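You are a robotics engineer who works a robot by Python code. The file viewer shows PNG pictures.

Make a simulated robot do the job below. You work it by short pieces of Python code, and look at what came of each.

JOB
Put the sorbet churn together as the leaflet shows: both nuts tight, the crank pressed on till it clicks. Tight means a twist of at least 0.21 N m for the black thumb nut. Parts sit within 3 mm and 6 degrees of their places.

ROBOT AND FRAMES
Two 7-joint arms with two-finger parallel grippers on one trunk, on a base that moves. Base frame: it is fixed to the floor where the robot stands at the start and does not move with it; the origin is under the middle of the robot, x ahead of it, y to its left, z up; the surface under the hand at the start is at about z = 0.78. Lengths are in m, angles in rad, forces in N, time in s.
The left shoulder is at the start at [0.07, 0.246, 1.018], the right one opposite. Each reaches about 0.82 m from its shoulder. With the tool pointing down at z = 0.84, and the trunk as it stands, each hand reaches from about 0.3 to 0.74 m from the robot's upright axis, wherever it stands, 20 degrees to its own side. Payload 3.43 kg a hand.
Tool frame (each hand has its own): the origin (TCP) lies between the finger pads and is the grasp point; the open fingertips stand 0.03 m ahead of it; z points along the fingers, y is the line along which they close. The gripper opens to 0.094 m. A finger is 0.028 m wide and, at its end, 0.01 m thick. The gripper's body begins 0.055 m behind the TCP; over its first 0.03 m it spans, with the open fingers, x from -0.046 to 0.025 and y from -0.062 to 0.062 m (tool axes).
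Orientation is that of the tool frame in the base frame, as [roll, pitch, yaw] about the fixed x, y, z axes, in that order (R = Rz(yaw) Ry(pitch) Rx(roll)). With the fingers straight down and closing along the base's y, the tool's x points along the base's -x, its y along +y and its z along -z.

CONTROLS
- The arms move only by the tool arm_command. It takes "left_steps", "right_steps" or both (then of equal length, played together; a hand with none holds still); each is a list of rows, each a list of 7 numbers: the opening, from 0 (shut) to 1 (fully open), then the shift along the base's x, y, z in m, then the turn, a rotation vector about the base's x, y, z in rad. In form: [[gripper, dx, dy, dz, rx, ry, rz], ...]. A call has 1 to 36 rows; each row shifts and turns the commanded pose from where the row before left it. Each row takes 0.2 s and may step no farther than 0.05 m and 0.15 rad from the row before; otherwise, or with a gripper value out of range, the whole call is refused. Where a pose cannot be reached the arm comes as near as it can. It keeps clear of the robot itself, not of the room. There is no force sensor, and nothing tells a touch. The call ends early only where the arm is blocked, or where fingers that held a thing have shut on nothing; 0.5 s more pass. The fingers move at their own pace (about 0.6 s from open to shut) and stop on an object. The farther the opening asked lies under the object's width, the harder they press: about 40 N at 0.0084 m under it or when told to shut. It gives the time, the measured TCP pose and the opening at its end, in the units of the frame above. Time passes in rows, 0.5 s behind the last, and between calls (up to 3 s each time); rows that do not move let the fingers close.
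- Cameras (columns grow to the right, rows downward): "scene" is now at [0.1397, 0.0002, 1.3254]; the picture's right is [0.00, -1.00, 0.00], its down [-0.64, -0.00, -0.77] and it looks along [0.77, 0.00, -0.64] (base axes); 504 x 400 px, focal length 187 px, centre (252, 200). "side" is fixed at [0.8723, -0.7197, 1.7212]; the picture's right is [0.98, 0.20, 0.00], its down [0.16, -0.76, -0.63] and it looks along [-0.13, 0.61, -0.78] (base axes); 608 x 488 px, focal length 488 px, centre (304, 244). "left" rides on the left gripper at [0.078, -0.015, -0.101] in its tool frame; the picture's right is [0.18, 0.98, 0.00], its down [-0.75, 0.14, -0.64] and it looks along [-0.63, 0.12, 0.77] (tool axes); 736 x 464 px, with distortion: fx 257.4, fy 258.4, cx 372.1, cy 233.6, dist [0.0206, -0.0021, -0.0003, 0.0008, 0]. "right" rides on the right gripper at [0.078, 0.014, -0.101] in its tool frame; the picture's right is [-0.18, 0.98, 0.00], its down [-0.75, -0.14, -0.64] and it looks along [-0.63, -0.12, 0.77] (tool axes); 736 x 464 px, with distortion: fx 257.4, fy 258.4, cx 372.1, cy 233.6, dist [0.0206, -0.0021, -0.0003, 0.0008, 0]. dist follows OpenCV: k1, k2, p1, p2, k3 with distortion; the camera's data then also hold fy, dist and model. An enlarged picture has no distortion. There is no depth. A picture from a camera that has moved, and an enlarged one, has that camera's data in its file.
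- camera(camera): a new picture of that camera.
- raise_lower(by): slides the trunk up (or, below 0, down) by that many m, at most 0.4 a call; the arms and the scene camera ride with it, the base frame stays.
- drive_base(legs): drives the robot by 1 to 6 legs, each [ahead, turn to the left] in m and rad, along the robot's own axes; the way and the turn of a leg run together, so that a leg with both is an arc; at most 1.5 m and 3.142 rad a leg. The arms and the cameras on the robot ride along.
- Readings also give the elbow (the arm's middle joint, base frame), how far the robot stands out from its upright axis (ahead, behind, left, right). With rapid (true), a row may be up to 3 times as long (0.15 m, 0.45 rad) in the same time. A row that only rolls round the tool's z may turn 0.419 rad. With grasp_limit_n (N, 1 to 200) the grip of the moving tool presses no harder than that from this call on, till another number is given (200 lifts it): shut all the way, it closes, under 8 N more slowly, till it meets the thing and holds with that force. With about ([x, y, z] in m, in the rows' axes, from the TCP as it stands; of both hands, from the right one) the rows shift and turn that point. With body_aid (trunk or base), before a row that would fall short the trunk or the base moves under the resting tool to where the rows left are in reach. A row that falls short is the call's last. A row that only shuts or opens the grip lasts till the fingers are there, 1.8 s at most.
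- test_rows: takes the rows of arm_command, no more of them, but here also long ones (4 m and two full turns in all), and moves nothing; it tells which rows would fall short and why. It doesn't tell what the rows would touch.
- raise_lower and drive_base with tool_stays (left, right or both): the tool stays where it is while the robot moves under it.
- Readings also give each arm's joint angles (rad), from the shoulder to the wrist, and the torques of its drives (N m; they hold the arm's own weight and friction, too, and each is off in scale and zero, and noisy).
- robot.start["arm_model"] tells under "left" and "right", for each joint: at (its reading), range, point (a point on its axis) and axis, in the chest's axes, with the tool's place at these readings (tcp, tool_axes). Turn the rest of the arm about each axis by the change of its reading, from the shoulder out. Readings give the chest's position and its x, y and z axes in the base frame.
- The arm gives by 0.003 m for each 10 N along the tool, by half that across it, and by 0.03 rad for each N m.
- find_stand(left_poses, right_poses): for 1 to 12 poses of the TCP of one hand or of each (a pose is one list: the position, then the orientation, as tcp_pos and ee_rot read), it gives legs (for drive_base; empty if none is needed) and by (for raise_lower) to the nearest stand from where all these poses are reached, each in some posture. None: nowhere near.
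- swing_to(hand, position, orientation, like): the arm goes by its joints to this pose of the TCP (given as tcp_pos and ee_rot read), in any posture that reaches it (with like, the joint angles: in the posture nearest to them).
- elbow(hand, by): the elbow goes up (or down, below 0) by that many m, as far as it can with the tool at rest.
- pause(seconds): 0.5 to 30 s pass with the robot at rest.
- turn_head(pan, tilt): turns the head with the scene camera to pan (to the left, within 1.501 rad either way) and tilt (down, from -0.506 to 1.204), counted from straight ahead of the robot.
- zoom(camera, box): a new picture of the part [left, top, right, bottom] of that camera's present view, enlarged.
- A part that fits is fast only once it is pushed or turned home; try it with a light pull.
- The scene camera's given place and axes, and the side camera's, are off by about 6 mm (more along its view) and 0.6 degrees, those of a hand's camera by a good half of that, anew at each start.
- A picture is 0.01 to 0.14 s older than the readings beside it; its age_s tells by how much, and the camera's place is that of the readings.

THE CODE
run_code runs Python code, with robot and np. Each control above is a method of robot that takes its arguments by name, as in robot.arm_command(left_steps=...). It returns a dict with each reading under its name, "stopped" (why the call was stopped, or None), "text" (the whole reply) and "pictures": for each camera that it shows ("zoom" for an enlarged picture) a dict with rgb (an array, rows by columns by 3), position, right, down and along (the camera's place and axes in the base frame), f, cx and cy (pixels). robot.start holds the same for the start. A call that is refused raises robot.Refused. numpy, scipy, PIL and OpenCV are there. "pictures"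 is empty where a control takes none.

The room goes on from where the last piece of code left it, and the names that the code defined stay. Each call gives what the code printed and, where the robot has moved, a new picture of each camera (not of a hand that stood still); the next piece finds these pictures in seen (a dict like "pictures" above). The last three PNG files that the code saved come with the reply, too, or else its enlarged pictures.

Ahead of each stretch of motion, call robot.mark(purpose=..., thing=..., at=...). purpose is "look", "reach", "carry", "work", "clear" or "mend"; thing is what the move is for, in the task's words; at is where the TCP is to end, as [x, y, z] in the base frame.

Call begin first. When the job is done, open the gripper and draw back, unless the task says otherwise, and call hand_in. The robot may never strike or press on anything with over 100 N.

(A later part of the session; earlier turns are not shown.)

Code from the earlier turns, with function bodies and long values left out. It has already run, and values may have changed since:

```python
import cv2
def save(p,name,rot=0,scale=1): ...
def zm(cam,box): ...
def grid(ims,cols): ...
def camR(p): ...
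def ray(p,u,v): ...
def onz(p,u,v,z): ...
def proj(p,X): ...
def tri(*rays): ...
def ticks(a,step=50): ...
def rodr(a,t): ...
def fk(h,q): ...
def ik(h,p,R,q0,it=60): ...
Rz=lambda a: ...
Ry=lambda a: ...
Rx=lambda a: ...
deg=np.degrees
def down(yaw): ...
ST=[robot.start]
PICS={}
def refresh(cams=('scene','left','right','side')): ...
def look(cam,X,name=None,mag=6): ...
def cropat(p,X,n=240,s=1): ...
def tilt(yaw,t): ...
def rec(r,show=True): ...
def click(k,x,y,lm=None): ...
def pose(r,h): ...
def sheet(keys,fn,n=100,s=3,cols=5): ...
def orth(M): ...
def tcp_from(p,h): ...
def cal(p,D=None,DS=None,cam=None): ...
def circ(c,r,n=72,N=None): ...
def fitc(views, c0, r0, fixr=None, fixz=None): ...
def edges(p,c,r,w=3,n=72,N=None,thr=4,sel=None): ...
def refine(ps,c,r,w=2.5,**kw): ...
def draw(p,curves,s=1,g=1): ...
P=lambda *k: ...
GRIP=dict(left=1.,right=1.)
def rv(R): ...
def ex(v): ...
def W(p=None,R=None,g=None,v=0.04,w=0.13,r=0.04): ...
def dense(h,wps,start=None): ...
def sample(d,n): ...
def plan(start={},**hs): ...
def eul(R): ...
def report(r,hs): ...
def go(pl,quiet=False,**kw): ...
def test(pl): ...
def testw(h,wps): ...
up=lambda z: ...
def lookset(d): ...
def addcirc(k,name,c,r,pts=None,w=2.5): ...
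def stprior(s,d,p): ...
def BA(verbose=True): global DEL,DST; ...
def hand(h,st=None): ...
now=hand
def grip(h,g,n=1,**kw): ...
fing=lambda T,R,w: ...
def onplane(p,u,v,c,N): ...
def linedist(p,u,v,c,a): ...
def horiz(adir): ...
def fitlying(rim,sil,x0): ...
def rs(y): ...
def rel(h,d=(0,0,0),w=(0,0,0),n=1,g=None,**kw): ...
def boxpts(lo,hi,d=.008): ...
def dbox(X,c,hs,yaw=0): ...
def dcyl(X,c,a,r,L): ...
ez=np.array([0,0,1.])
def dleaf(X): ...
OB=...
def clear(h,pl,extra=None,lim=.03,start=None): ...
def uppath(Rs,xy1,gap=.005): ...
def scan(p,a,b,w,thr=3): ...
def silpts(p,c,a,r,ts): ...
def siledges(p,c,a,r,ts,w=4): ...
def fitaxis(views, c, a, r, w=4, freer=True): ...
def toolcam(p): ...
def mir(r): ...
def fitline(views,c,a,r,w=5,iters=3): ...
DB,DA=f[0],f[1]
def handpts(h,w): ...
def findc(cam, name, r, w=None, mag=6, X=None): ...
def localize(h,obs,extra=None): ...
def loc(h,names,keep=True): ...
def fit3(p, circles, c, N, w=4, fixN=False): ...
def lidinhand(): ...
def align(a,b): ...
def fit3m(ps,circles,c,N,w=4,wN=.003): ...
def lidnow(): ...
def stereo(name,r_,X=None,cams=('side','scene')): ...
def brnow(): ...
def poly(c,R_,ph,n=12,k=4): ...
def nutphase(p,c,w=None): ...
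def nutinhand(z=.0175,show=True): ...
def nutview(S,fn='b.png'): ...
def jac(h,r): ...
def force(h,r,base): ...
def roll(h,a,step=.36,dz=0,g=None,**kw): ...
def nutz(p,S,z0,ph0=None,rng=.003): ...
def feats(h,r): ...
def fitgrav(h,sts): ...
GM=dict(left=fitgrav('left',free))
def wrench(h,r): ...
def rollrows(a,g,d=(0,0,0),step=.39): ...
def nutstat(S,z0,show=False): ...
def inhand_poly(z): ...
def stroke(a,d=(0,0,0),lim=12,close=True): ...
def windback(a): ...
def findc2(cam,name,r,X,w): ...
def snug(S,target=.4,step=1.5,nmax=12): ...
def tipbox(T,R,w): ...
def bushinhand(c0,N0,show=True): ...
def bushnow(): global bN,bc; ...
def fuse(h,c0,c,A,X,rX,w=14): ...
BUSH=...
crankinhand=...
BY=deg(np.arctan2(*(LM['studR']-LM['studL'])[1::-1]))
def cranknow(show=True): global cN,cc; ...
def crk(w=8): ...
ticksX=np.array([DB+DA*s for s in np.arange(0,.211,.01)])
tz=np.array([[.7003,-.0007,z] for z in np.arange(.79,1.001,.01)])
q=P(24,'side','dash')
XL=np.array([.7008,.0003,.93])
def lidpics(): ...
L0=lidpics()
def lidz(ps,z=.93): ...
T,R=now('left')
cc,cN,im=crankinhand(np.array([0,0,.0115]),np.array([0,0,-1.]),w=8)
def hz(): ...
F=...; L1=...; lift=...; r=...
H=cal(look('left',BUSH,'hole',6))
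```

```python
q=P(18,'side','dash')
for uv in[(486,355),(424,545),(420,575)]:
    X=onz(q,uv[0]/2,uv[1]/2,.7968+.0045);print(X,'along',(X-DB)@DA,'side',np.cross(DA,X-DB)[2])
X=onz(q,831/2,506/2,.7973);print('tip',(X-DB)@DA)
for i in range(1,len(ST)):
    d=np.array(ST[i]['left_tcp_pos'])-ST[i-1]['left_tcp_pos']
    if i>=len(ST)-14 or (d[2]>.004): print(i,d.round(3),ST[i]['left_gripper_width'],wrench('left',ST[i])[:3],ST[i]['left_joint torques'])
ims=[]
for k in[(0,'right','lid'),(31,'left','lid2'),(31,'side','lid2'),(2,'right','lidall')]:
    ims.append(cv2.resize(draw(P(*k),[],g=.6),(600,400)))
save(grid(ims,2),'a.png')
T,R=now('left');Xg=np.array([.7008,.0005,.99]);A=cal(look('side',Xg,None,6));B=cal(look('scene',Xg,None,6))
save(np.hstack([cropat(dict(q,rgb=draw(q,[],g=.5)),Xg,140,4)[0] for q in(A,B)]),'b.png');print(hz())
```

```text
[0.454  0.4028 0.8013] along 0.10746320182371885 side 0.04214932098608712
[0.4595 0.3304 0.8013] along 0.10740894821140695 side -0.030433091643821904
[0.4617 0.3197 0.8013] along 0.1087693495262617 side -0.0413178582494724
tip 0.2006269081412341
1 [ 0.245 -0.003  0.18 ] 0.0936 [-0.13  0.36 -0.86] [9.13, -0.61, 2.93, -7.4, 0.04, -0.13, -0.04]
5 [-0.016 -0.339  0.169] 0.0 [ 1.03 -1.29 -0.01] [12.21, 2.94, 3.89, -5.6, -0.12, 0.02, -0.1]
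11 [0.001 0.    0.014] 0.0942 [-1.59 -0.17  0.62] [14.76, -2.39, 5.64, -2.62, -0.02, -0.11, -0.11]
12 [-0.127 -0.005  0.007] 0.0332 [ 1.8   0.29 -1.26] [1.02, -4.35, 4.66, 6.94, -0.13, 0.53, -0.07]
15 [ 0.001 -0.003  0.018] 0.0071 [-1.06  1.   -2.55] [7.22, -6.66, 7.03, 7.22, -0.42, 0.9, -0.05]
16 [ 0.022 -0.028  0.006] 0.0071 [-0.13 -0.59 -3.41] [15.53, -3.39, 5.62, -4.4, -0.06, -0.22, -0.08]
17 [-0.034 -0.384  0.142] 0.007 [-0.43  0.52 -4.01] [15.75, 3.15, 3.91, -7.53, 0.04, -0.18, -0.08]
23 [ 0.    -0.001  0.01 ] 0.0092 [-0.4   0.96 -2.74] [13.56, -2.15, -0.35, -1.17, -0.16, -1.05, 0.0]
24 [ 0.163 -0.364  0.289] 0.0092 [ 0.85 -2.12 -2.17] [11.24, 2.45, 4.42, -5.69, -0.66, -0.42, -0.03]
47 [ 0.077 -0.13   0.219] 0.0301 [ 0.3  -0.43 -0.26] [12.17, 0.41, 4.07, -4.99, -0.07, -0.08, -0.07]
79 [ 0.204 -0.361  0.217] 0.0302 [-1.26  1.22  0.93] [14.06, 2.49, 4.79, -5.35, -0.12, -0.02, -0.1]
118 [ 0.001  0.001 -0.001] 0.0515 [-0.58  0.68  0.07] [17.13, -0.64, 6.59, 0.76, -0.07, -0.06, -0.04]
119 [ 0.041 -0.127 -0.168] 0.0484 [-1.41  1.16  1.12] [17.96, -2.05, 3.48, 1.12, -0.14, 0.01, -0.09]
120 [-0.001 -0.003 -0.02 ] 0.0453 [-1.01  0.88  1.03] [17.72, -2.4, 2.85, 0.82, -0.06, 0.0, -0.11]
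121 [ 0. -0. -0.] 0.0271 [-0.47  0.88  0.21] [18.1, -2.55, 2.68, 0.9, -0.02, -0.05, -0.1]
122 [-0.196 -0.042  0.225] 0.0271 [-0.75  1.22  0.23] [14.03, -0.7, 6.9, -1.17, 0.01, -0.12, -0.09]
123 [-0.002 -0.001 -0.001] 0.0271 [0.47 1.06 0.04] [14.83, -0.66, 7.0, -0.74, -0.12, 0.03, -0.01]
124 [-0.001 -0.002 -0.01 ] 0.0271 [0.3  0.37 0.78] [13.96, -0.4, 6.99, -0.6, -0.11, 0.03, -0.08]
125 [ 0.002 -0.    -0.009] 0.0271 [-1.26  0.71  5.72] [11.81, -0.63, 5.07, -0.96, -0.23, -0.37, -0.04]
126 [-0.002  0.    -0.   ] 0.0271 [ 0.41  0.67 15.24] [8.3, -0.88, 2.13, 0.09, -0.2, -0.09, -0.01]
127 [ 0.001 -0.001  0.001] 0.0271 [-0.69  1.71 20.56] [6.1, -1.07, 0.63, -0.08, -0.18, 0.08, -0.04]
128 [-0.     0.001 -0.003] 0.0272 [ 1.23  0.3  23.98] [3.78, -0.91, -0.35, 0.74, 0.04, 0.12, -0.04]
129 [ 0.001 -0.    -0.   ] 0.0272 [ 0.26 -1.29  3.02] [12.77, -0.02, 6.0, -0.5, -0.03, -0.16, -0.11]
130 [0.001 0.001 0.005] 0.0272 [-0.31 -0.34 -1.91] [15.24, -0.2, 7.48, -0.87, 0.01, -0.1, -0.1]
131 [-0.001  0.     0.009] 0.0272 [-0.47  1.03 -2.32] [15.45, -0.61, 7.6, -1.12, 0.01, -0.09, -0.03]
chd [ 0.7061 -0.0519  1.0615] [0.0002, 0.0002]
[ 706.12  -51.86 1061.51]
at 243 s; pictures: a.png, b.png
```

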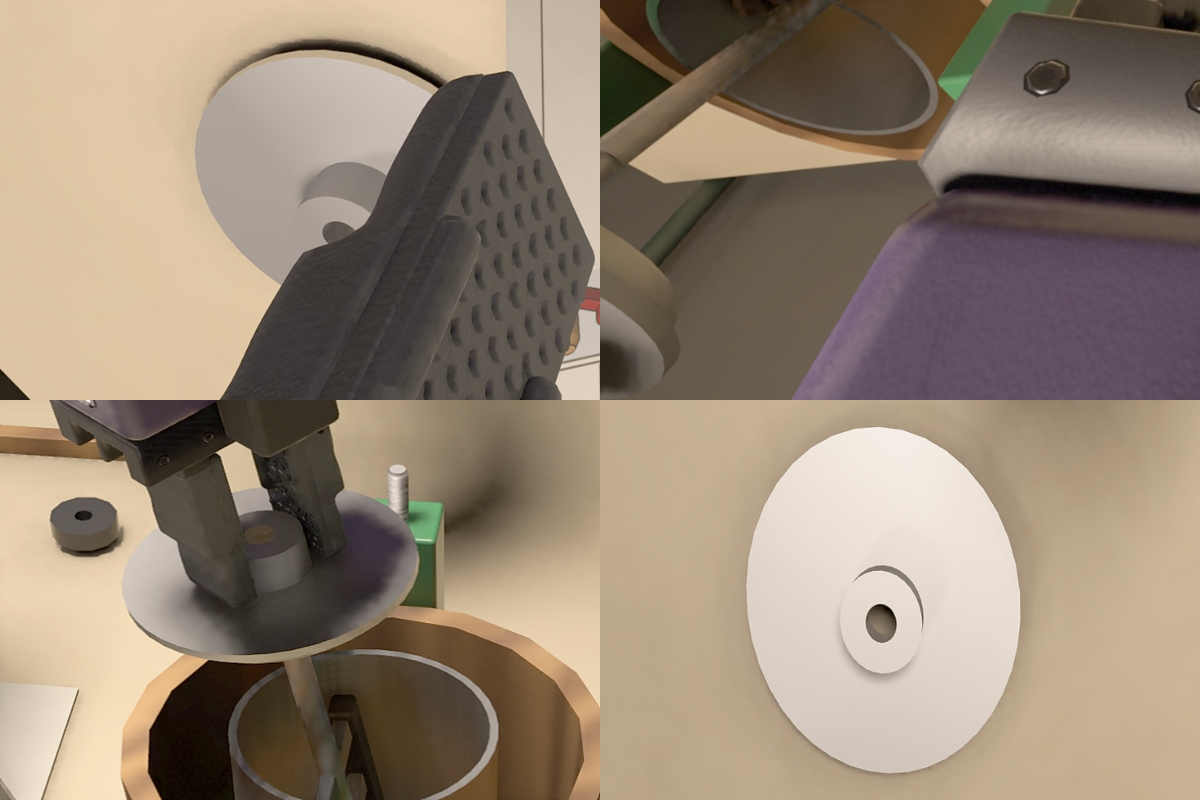

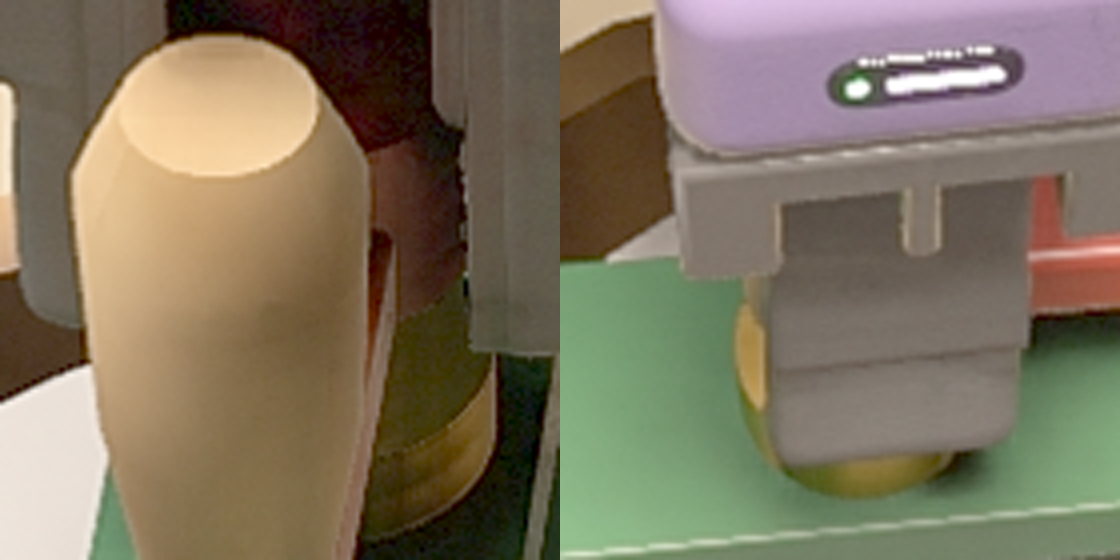

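```python
save(draw(P(2,'left','sock'),[],g=.55),'a.png')
ks=[k for k in PICS if k[1]=='left' and k[2]=='hole'];print(ks)
ims=[]
for k in ks:
    q=P(*k);ims.append(cropat(dict(q,rgb=draw(q,[],g=.45)),BUSH,150,3)[0])
save(grid(ims[:2]+ims[-1:],3),'b.png')
# friction: residual torque against the sign of the last small joint move, both arms, free states only
for h,idx in[('left',[1,2,3,4,6,7,8,11,18,19,20,21,44,45,46,76,77,78,109,119,120,122,123,124,130,131]),('right',[28,29,37,38,111,112,114,115,118])]:
    x=GM[h]
    for i in idx:
        d=(np.array(ST[i][h+'_joint torques'])-x[31:])/(1+x[24:31])-feats(h,ST[i])@x[:24];dq=np.array(ST[i][h+'_joint angles'])-ST[i-1][h+'_joint angles']
        print(h,i,ST[i][h+'_gripper_width'],'dq',dq[:4].round(3),'res',d[:4].round(2))
```

```text
[(122, 'left', 'hole'), (123, 'left', 'hole'), (124, 'left', 'hole'), (126, 'left', 'hole'), (128, 'left', 'hole'), (131, 'left', 'hole')]
left 1 0.0936 dq [-0.002  0.     0.002 -0.002] res [-0.14  0.22  0.25 -0.17]
left 2 0.028 dq [-0.328  0.755 -0.082  0.196] res [ 0.58 -0.12 -0.09  0.08]
left 3 0.028 dq [-0.303 -0.055  0.031 -0.047] res [-0.22 -0.22  0.13 -0.2 ]
left 4 0.0069 dq [0.003 0.    0.    0.   ] res [ 0.17 -0.37  0.07 -0.11]
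left 6 0.0939 dq [-0.32   0.456 -0.343 -0.089] res [ 0.37  0.14 -0.18  0.05]
left 7 0.0939 dq [-0.155 -0.042 -0.02  -0.08 ] res [-2.31 -0.27 -1.47  1.09]
left 8 0.0935 dq [0. 0. 0. 0.] res [-2.92  0.26 -1.45  0.52]
left 11 0.0942 dq [ 0.035  0.011 -0.004  0.016] res [-0.03 -0.55 -0.2  -0.23]
left 18 0.0071 dq [-0.253 -0.101 -0.108 -0.045] res [ 0.42  0.26  0.68 -0.23]
left 19 0.0162 dq [-0.003 -0.002 -0.002  0.   ] res [-0.52 -0.58  0.01 -0.28]
left 20 0.029 dq [-0.103  0.4   -0.806  0.34 ] res [0.18 0.12 0.05 0.23]
left 21 0.029 dq [-0.108  0.014  0.024 -0.078] res [ 0.19  0.01 -0.03  0.2 ]
left 44 0.047 dq [-0.313 -0.175 -0.102 -0.124] res [0.46 0.4  0.   0.3 ]
left 45 0.0443 dq [-0.115 -0.038  0.015 -0.054] res [-0.46  0.18 -0.32 -0.1 ]
left 46 0.0301 dq [-0.002  0.003 -0.002 -0.002] res [ 0.38 -0.42 -0.04  0.02]
left 76 0.0474 dq [-0.074  0.541 -0.561  0.459] res [-0.29 -0.22  0.27 -0.1 ]
left 77 0.0474 dq [-0.09   0.08  -0.057  0.028] res [ 0.34 -0.32  0.09  0.08]
left 78 0.0302 dq [ 0.    -0.001  0.    -0.002] res [-0.33 -0.59  0.25 -0.12]
left 109 0.0515 dq [ 0.085  0.609 -0.094  0.03 ] res [ 0.68 -0.43 -0.24  0.24]
left 119 0.0484 dq [-0.22  -0.646 -0.093 -0.848] res [-0.61 -0.71  0.5  -0.05]
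left 120 0.0453 dq [-0.029 -0.087 -0.014 -0.157] res [-0.72 -0.84  0.85 -0.16]
left 122 0.0271 dq [ 0.476  0.536 -0.058  1.455] res [-0.03 -0.54 -0.2  -0.18]
left 123 0.0271 dq [ 0.004 -0.007 -0.008  0.002] res [ 0.76 -0.51 -0.08  0.21]
left 124 0.0271 dq [-0.016 -0.002 -0.012  0.002] res [-0.08 -0.16 -0.1   0.22]
left 130 0.0272 dq [-0.005  0.002  0.018  0.   ] res [ 1.13  0.14  0.4  -0.17]
left 131 0.0272 dq [ 0.019 -0.002  0.003 -0.005] res [ 1.32 -0.41  0.54 -0.25]
right 28 0.0578 dq [-0.125  0.247 -0.759  0.075] res [ 0.31 -0.19 -0.14 -0.43]
right 29 0.0427 dq [ 0.073 -0.045 -0.183 -0.084] res [0.   0.42 0.08 0.1 ]
right 37 0.0632 dq [-0.22   0.503 -0.106 -0.347] res [0.11 0.36 0.01 0.24]
right 38 0.0522 dq [-0.086 -0.046  0.001 -0.077] res [-0.25 -0.53  0.04 -0.04]
right 111 0.0509 dq [-0.199 -0.653  0.068 -0.637] res [ 0.23  0.37 -0.07  0.35]
right 112 0.0471 dq [-0.068 -0.083  0.014 -0.189] res [-0.12  0.09  0.1   0.12]
right 114 0.029 dq [0.667 0.336 0.108 1.4  ] res [-0.39 -0.32  0.19  0.24]
right 115 0.029 dq [-0.044 -0.006 -0.028  0.012] res [-0.38 -0.46 -0.2  -0.04]
right 118 0.0489 dq [ 0.377  1.229 -0.452  0.248] res [ 0.31  0.14 -0.5  -0.38]
at 243 s; pictures: a.png, b.png
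```

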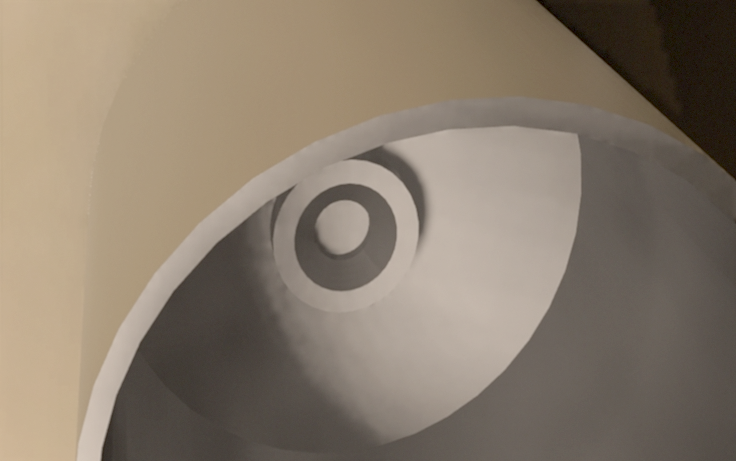

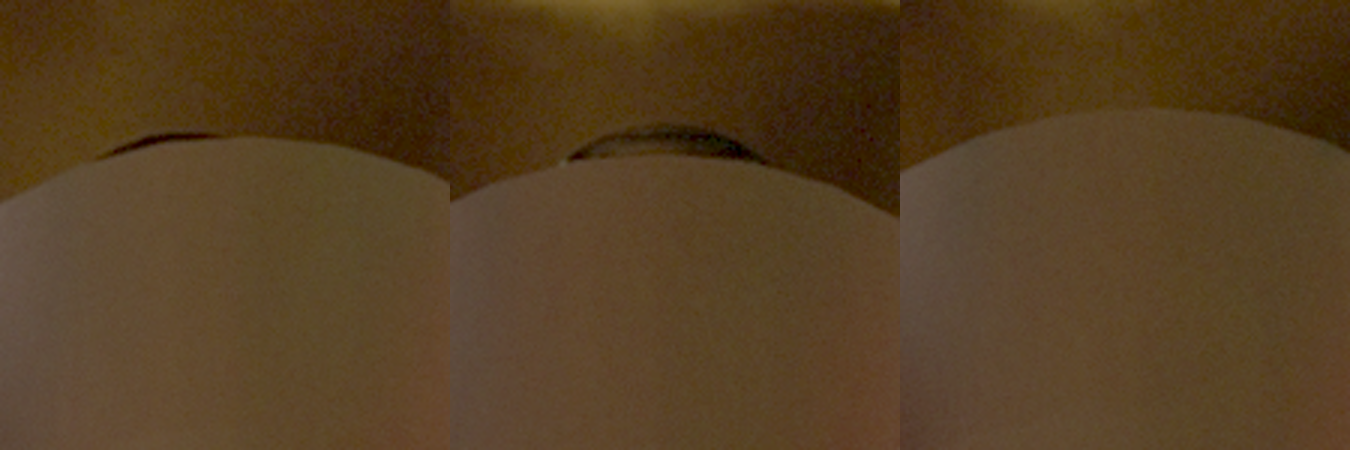

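```python
for dz,n in [(.003,1),(.0065,2)]:
    r=rel('left',(0,0,dz),n=n,quiet=True);lift+=dz;F=wrench('left',r);print(lift,r['stopped'],r['left_tcp_pos'],r['left_gripper_width'],F,r['left_joint torques'])
    L1=lidpics();lz=lidz(L1,.9345);print('lid',lz,'handle',hz())
    if F[2]<-6 or lz[0][2]>933.9:break
save(np.hstack([draw(L0[0],[],g=.7),draw(L1[0],[],g=.7)]),'a.png')
H=cal(look('left',BUSH,'hole',6));save(draw(H,[],g=.5),'c.png')
save(np.hstack([ims[1],cropat(dict(H,rgb=draw(H,[],g=.45)),BUSH,150,3)[0]]),'b.png')
```

```text
0.019 None [0.7, -0.0006, 1.0334] 0.0272 [-0.57  1.48 -2.96 -0.28 -0.08 -0.03] [15.8, -0.67, 7.89, -1.22, -0.02, -0.03, -0.03]
chd [ 0.7056 -0.0528  1.0643] [0.0, 0.0]
lid (array([700.41,  -0.69, 935.74]), 52.09, 0.085) handle [ 705.56  -52.8  1064.3 ]
at 243 s; pictures: scene, side, a.png, c.png, b.png
```

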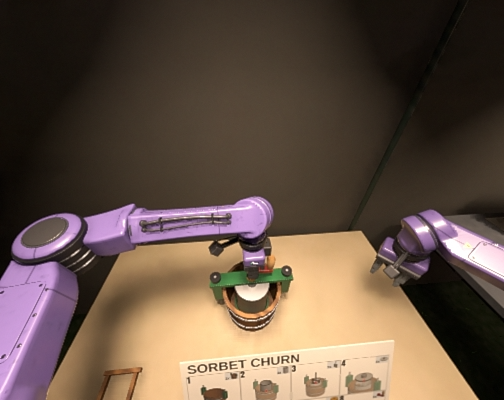

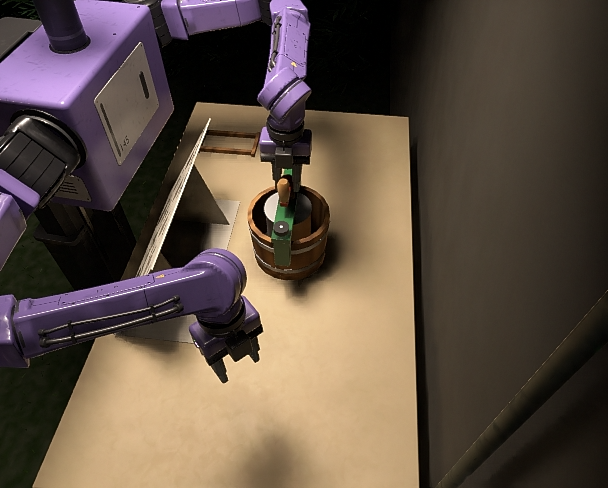

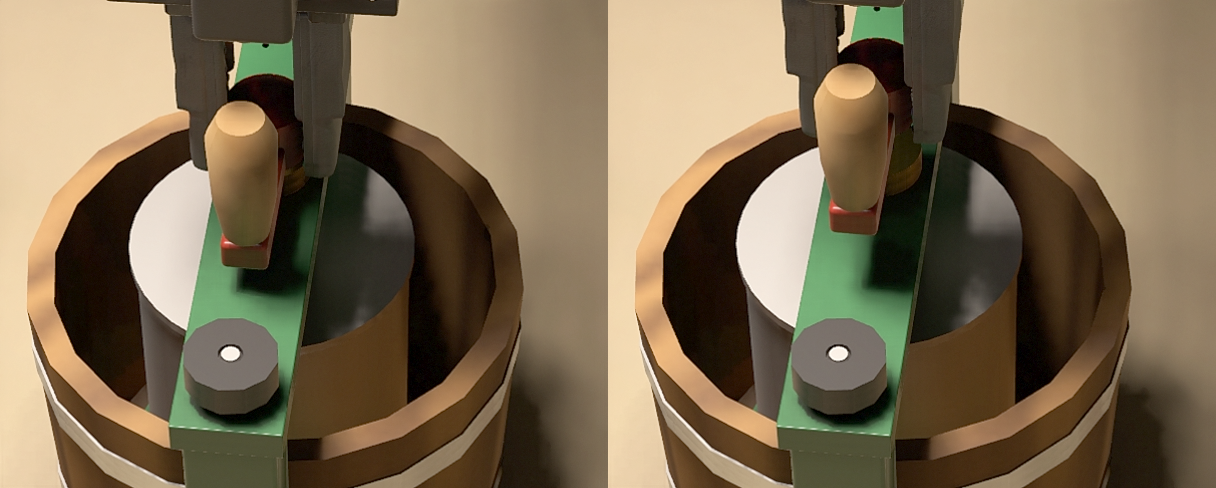

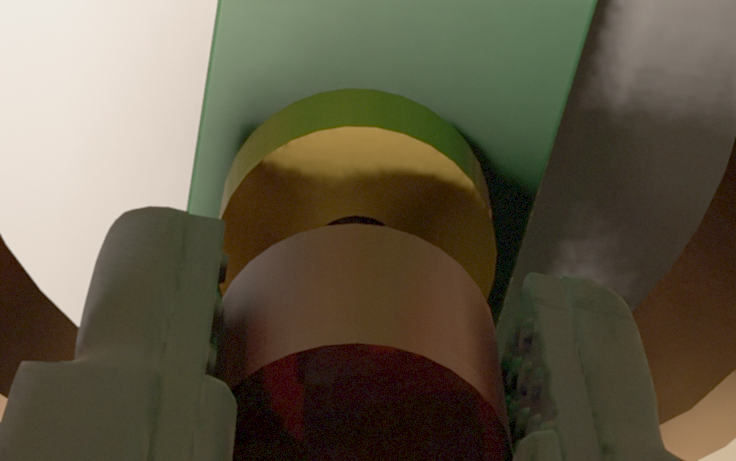

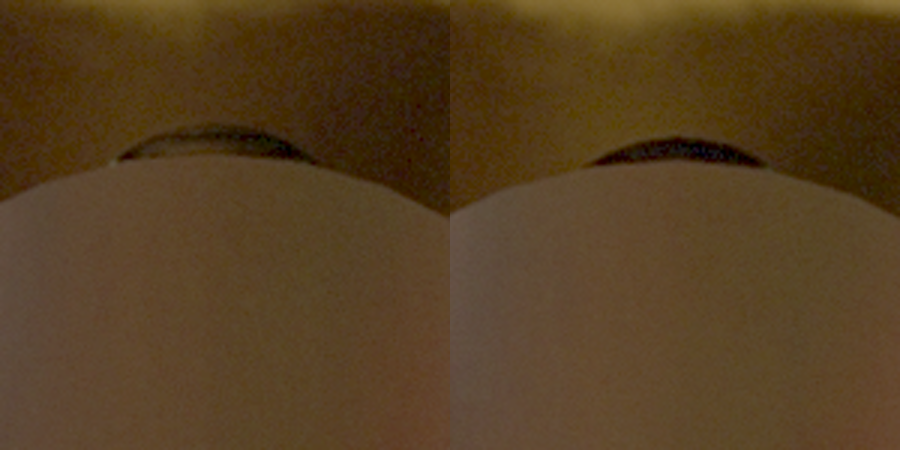

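```python
T,R=now('left');robot.mark(purpose='work',thing='crank',at=(T+up(-.016)).tolist())
rows=[[0,0,.0007,-.005,0,0,0],[0,0,0,-.005,0,0,0],[0,0,0,-.0045,0,0,0],[0,0,0,-.0035,0,0,0]]
r=go({'left_steps':rows},quiet=True);print(r['stopped'],r['left_tcp_pos'],wrench('left',r))
L1=lidpics();print('lid',lidz(L1,.9335),'handle',hz())
```

```text
None [0.7013, -0.0015, 1.0154] [-0.99  0.64 -1.24 -0.43 -0.08 -0.04]
chd [ 0.7066 -0.0522  1.0483] [0.0001, 0.0001]
lid (array([700.99,  -0.03, 933.33]), 51.99, 0.102) handle [ 706.58  -52.22 1048.28]
at 245 s; pictures: scene, left, side, 1310_zoom.png, 1311_zoom.png, 1312_zoom.png
```

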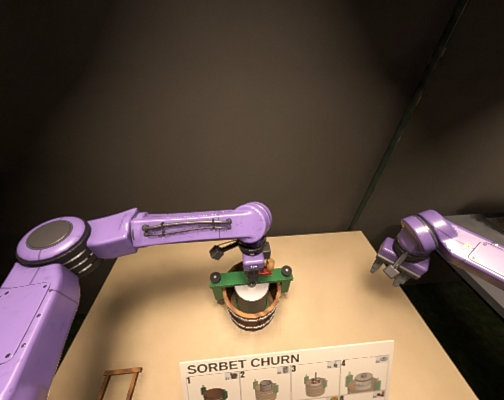

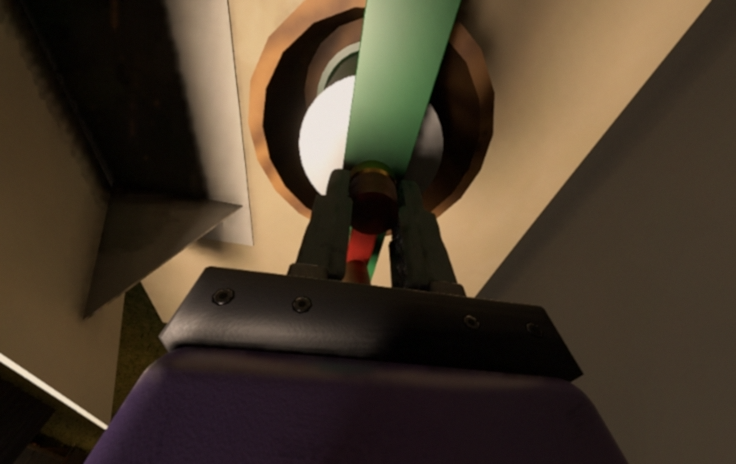

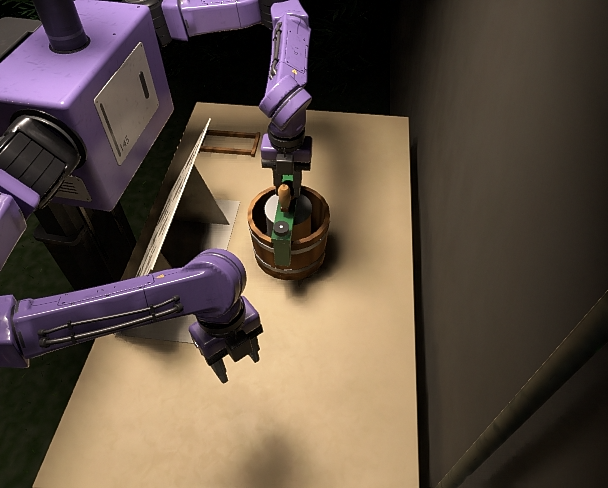

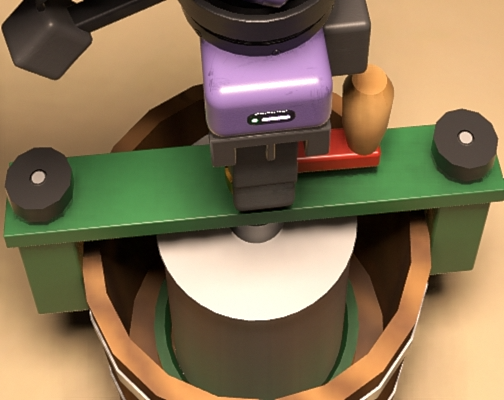

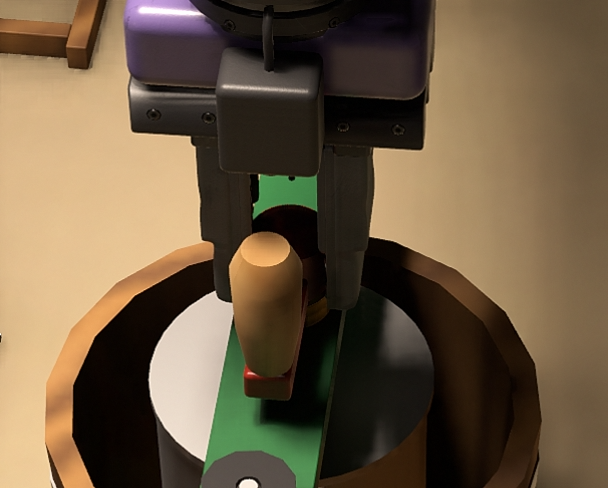

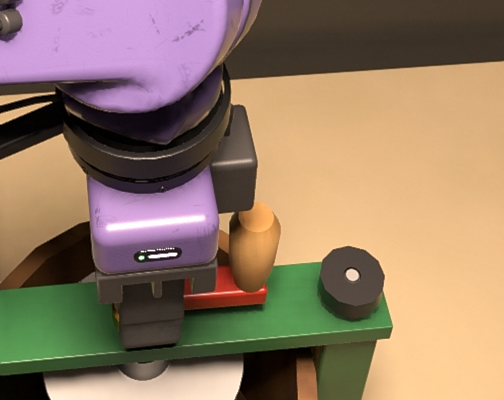

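```python
T,R=now('left');end=[.72,.24,1.10]
OB['crank']=lambda X:np.minimum(dcyl(X,np.array([.701,0,.984]),ez,.014,.021),dcyl(X,np.array([.7066,-.0522,.984]),ez,.012,.064))
robot.mark(purpose='clear',thing='crank',at=end)
GRIP['left']=.55
pl=plan(left=[W(T+up(.075),v=.025,r=.035),W(end,g=.7)]);GRIP['left']=0
clear('left',pl);pl['left_steps']=[[.55,0,0,0,0,0,0]]+pl['left_steps']
t=robot.test_rows(**pl)['text'];print(t)
if 'every row' in t:
    r=go(pl,grasp_limit_n=200)
    L1=lidpics();print('lid',lidz(L1,.9335))
    for n_ in('studL','studR'):stereo(n_,.0029)
    X=np.array([.701,-.02,1.0]);A=cal(look('side',X,None,6));B=cal(look('scene',X,None,6))
    ch,r2,e=refine([A,B],np.array([.7063,-.052,1.0483]),.008,w=3);print('handle',ch,r2,e)
    cb,r3,e=refine([A,B],np.array([.701,0,1.005]),.014,w=3);print('hub',cb,r3,e,'heading',deg(np.arctan2(*(ch-cb)[1::-1])),BY)
    save(np.hstack([cv2.resize(draw(q,[],g=.7),(900,720),interpolation=cv2.INTER_CUBIC) for q in(A,B)]),'a.png')
    save(draw(cal(look('scene',[.70,0,.92],None,4)),[],2,g=.7),'b.png')
    print([k for k in PICS if k[0]<2 and k[1]=='scene'])
    import os;print([f for f in os.listdir('.') if f.endswith('png')][:40])
```

```text
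clear: {('fing', 'shaft'): (0.0195, 0), ('fing', 'bridge'): (0.0201, 0), ('fing', 'bush'): (0.0131, 0), ('fing', 'crank'): (0.011, 1)}
every row is in reach
stopped: None t 247.9 chest z 1.1986
left tcp [0.7181 0.2418 1.0988] rpy [ -0.12  -0.13 -83.4 ] read [0.7179, 0.242, 1.0982] w 0.066
   err mm [-1.91  1.84 -1.23] deg [ 0.15 -0.03  0.42]
   q [1.815, 1.094, 1.559, 1.998, -0.654, -2.114, 0.192] tq [11.87, -2.04, 6.32, -1.48, 0.01, -0.12, 0.01] el [0.4968, 0.4837, 1.2348]
lid (array([701.04,  -0.17, 933.43]), 52.02, 0.099)
studL [0.6914 0.1037 0.9905] [0.0001, 0.0001]
studR [ 0.7107 -0.1033  0.9906] [0.0001, 0.0001]
handle [ 0.706  -0.0525  1.0482] 0.008021836269426413 0.10620028699640828
hub [ 0.7016 -0.0005  1.0053] 0.014002385443299337 0.10872724894162283 heading -85.21190558248095 -84.67064411835617
[(0, 'scene', 'studL'), (0, 'scene', 'studR'), (0, 'scene', 'nut1'), (0, 'scene', 'nut2'), (0, 'scene', 'dtop'), (0, 'scene', 'dbot'), (0, 'scene', 'tabR'), (0, 'scene', 'leafBR'), (0, 'scene', 'handleft'), (0, 'scene', 'handright'), (1, 'scene', 'studL'), (1, 'scene', 'studR'), (1, 'scene', 'nut1'), (1, 'scene', 'nut2'), (1, 'scene', 'dtop'), (1, 'scene', 'lid'), (1, 'scene', 'bush'), (1, 'scene', 'crank'), (1, 'scene', 'brM'), (1, 'scene', 'brF'), (1, 'scene', 'brN'), (1, 'scene', 'leafTL'), (1, 'scene', 'ring'), (1, 'scene', 'can')]
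['a.png', 'c.png', 'b.png']
at 248 s; pictures: scene, left, side, a.png, b.png
```

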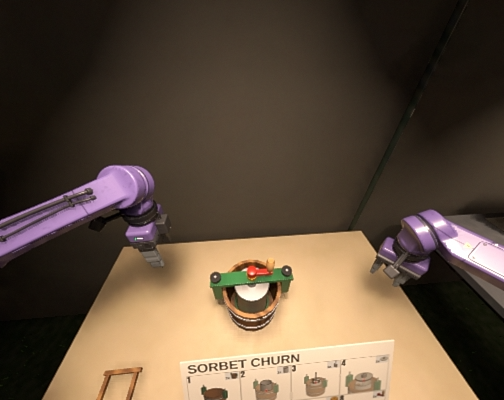

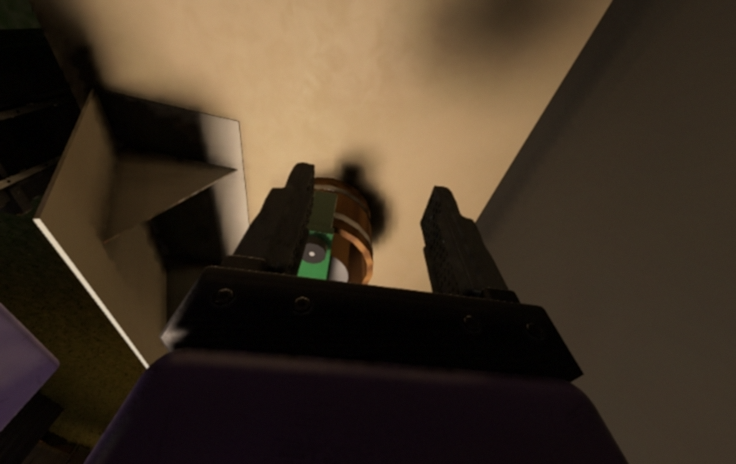

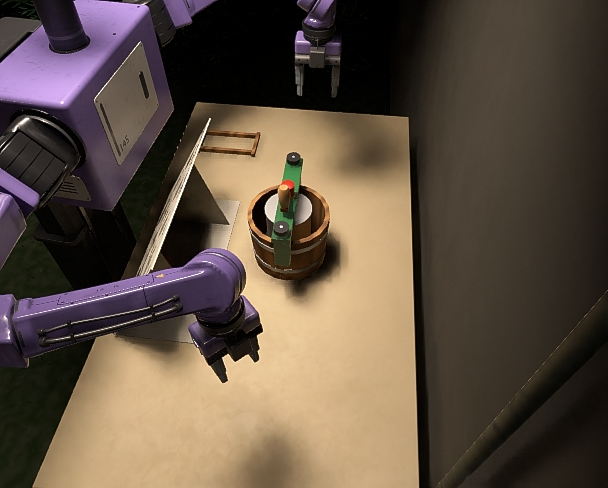

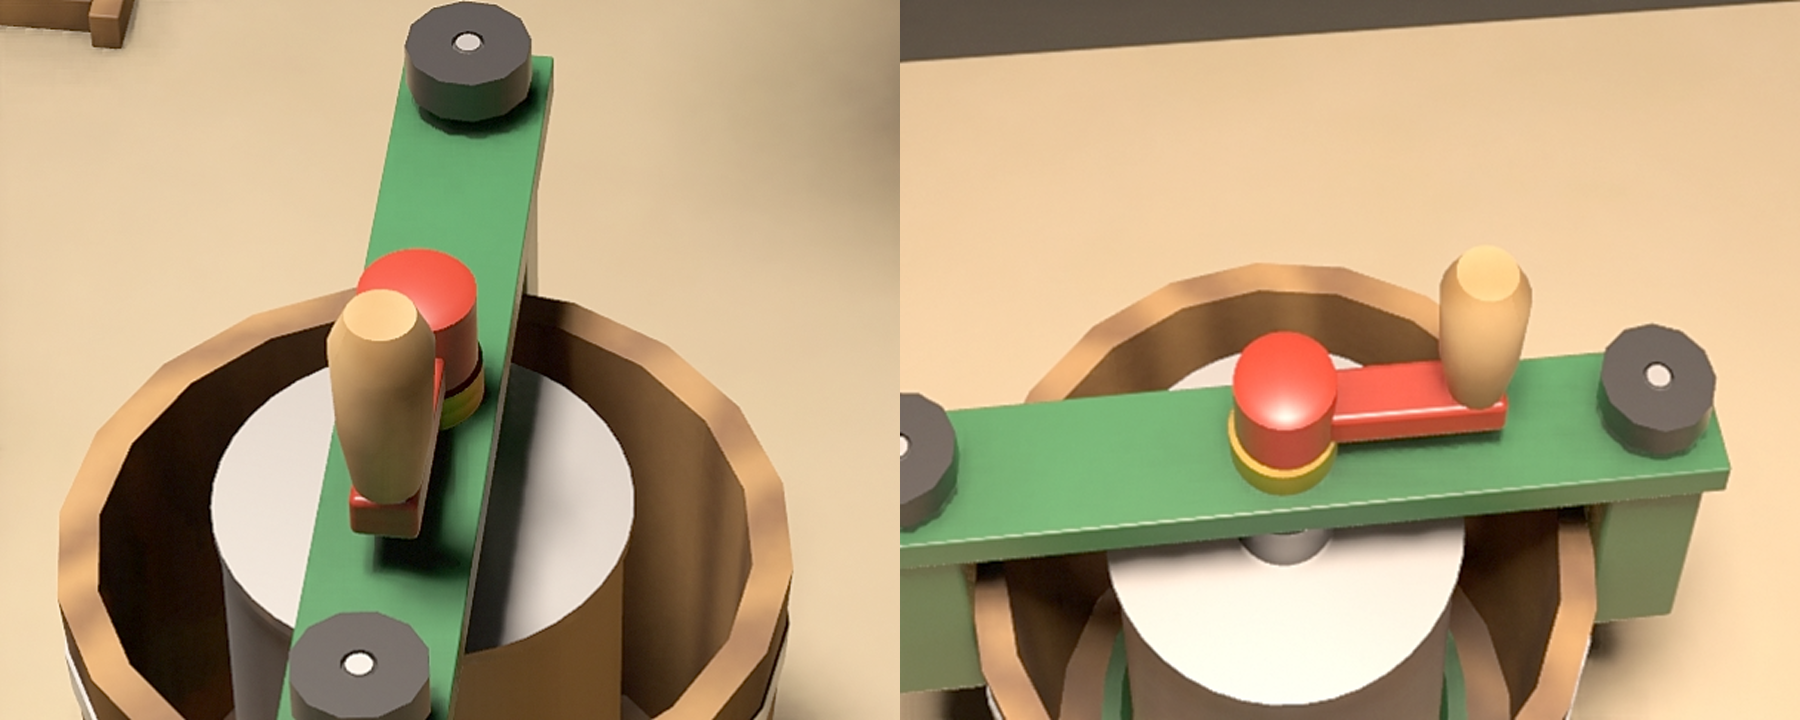

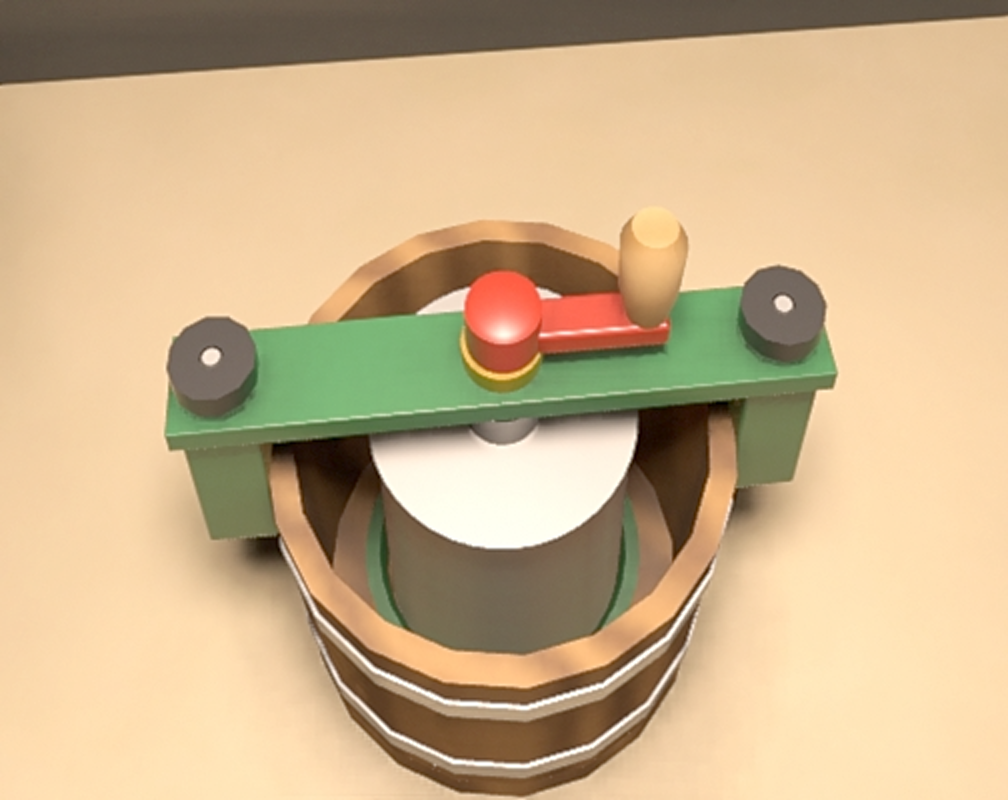

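Request:
hand_in()

```text
Handed in.
```

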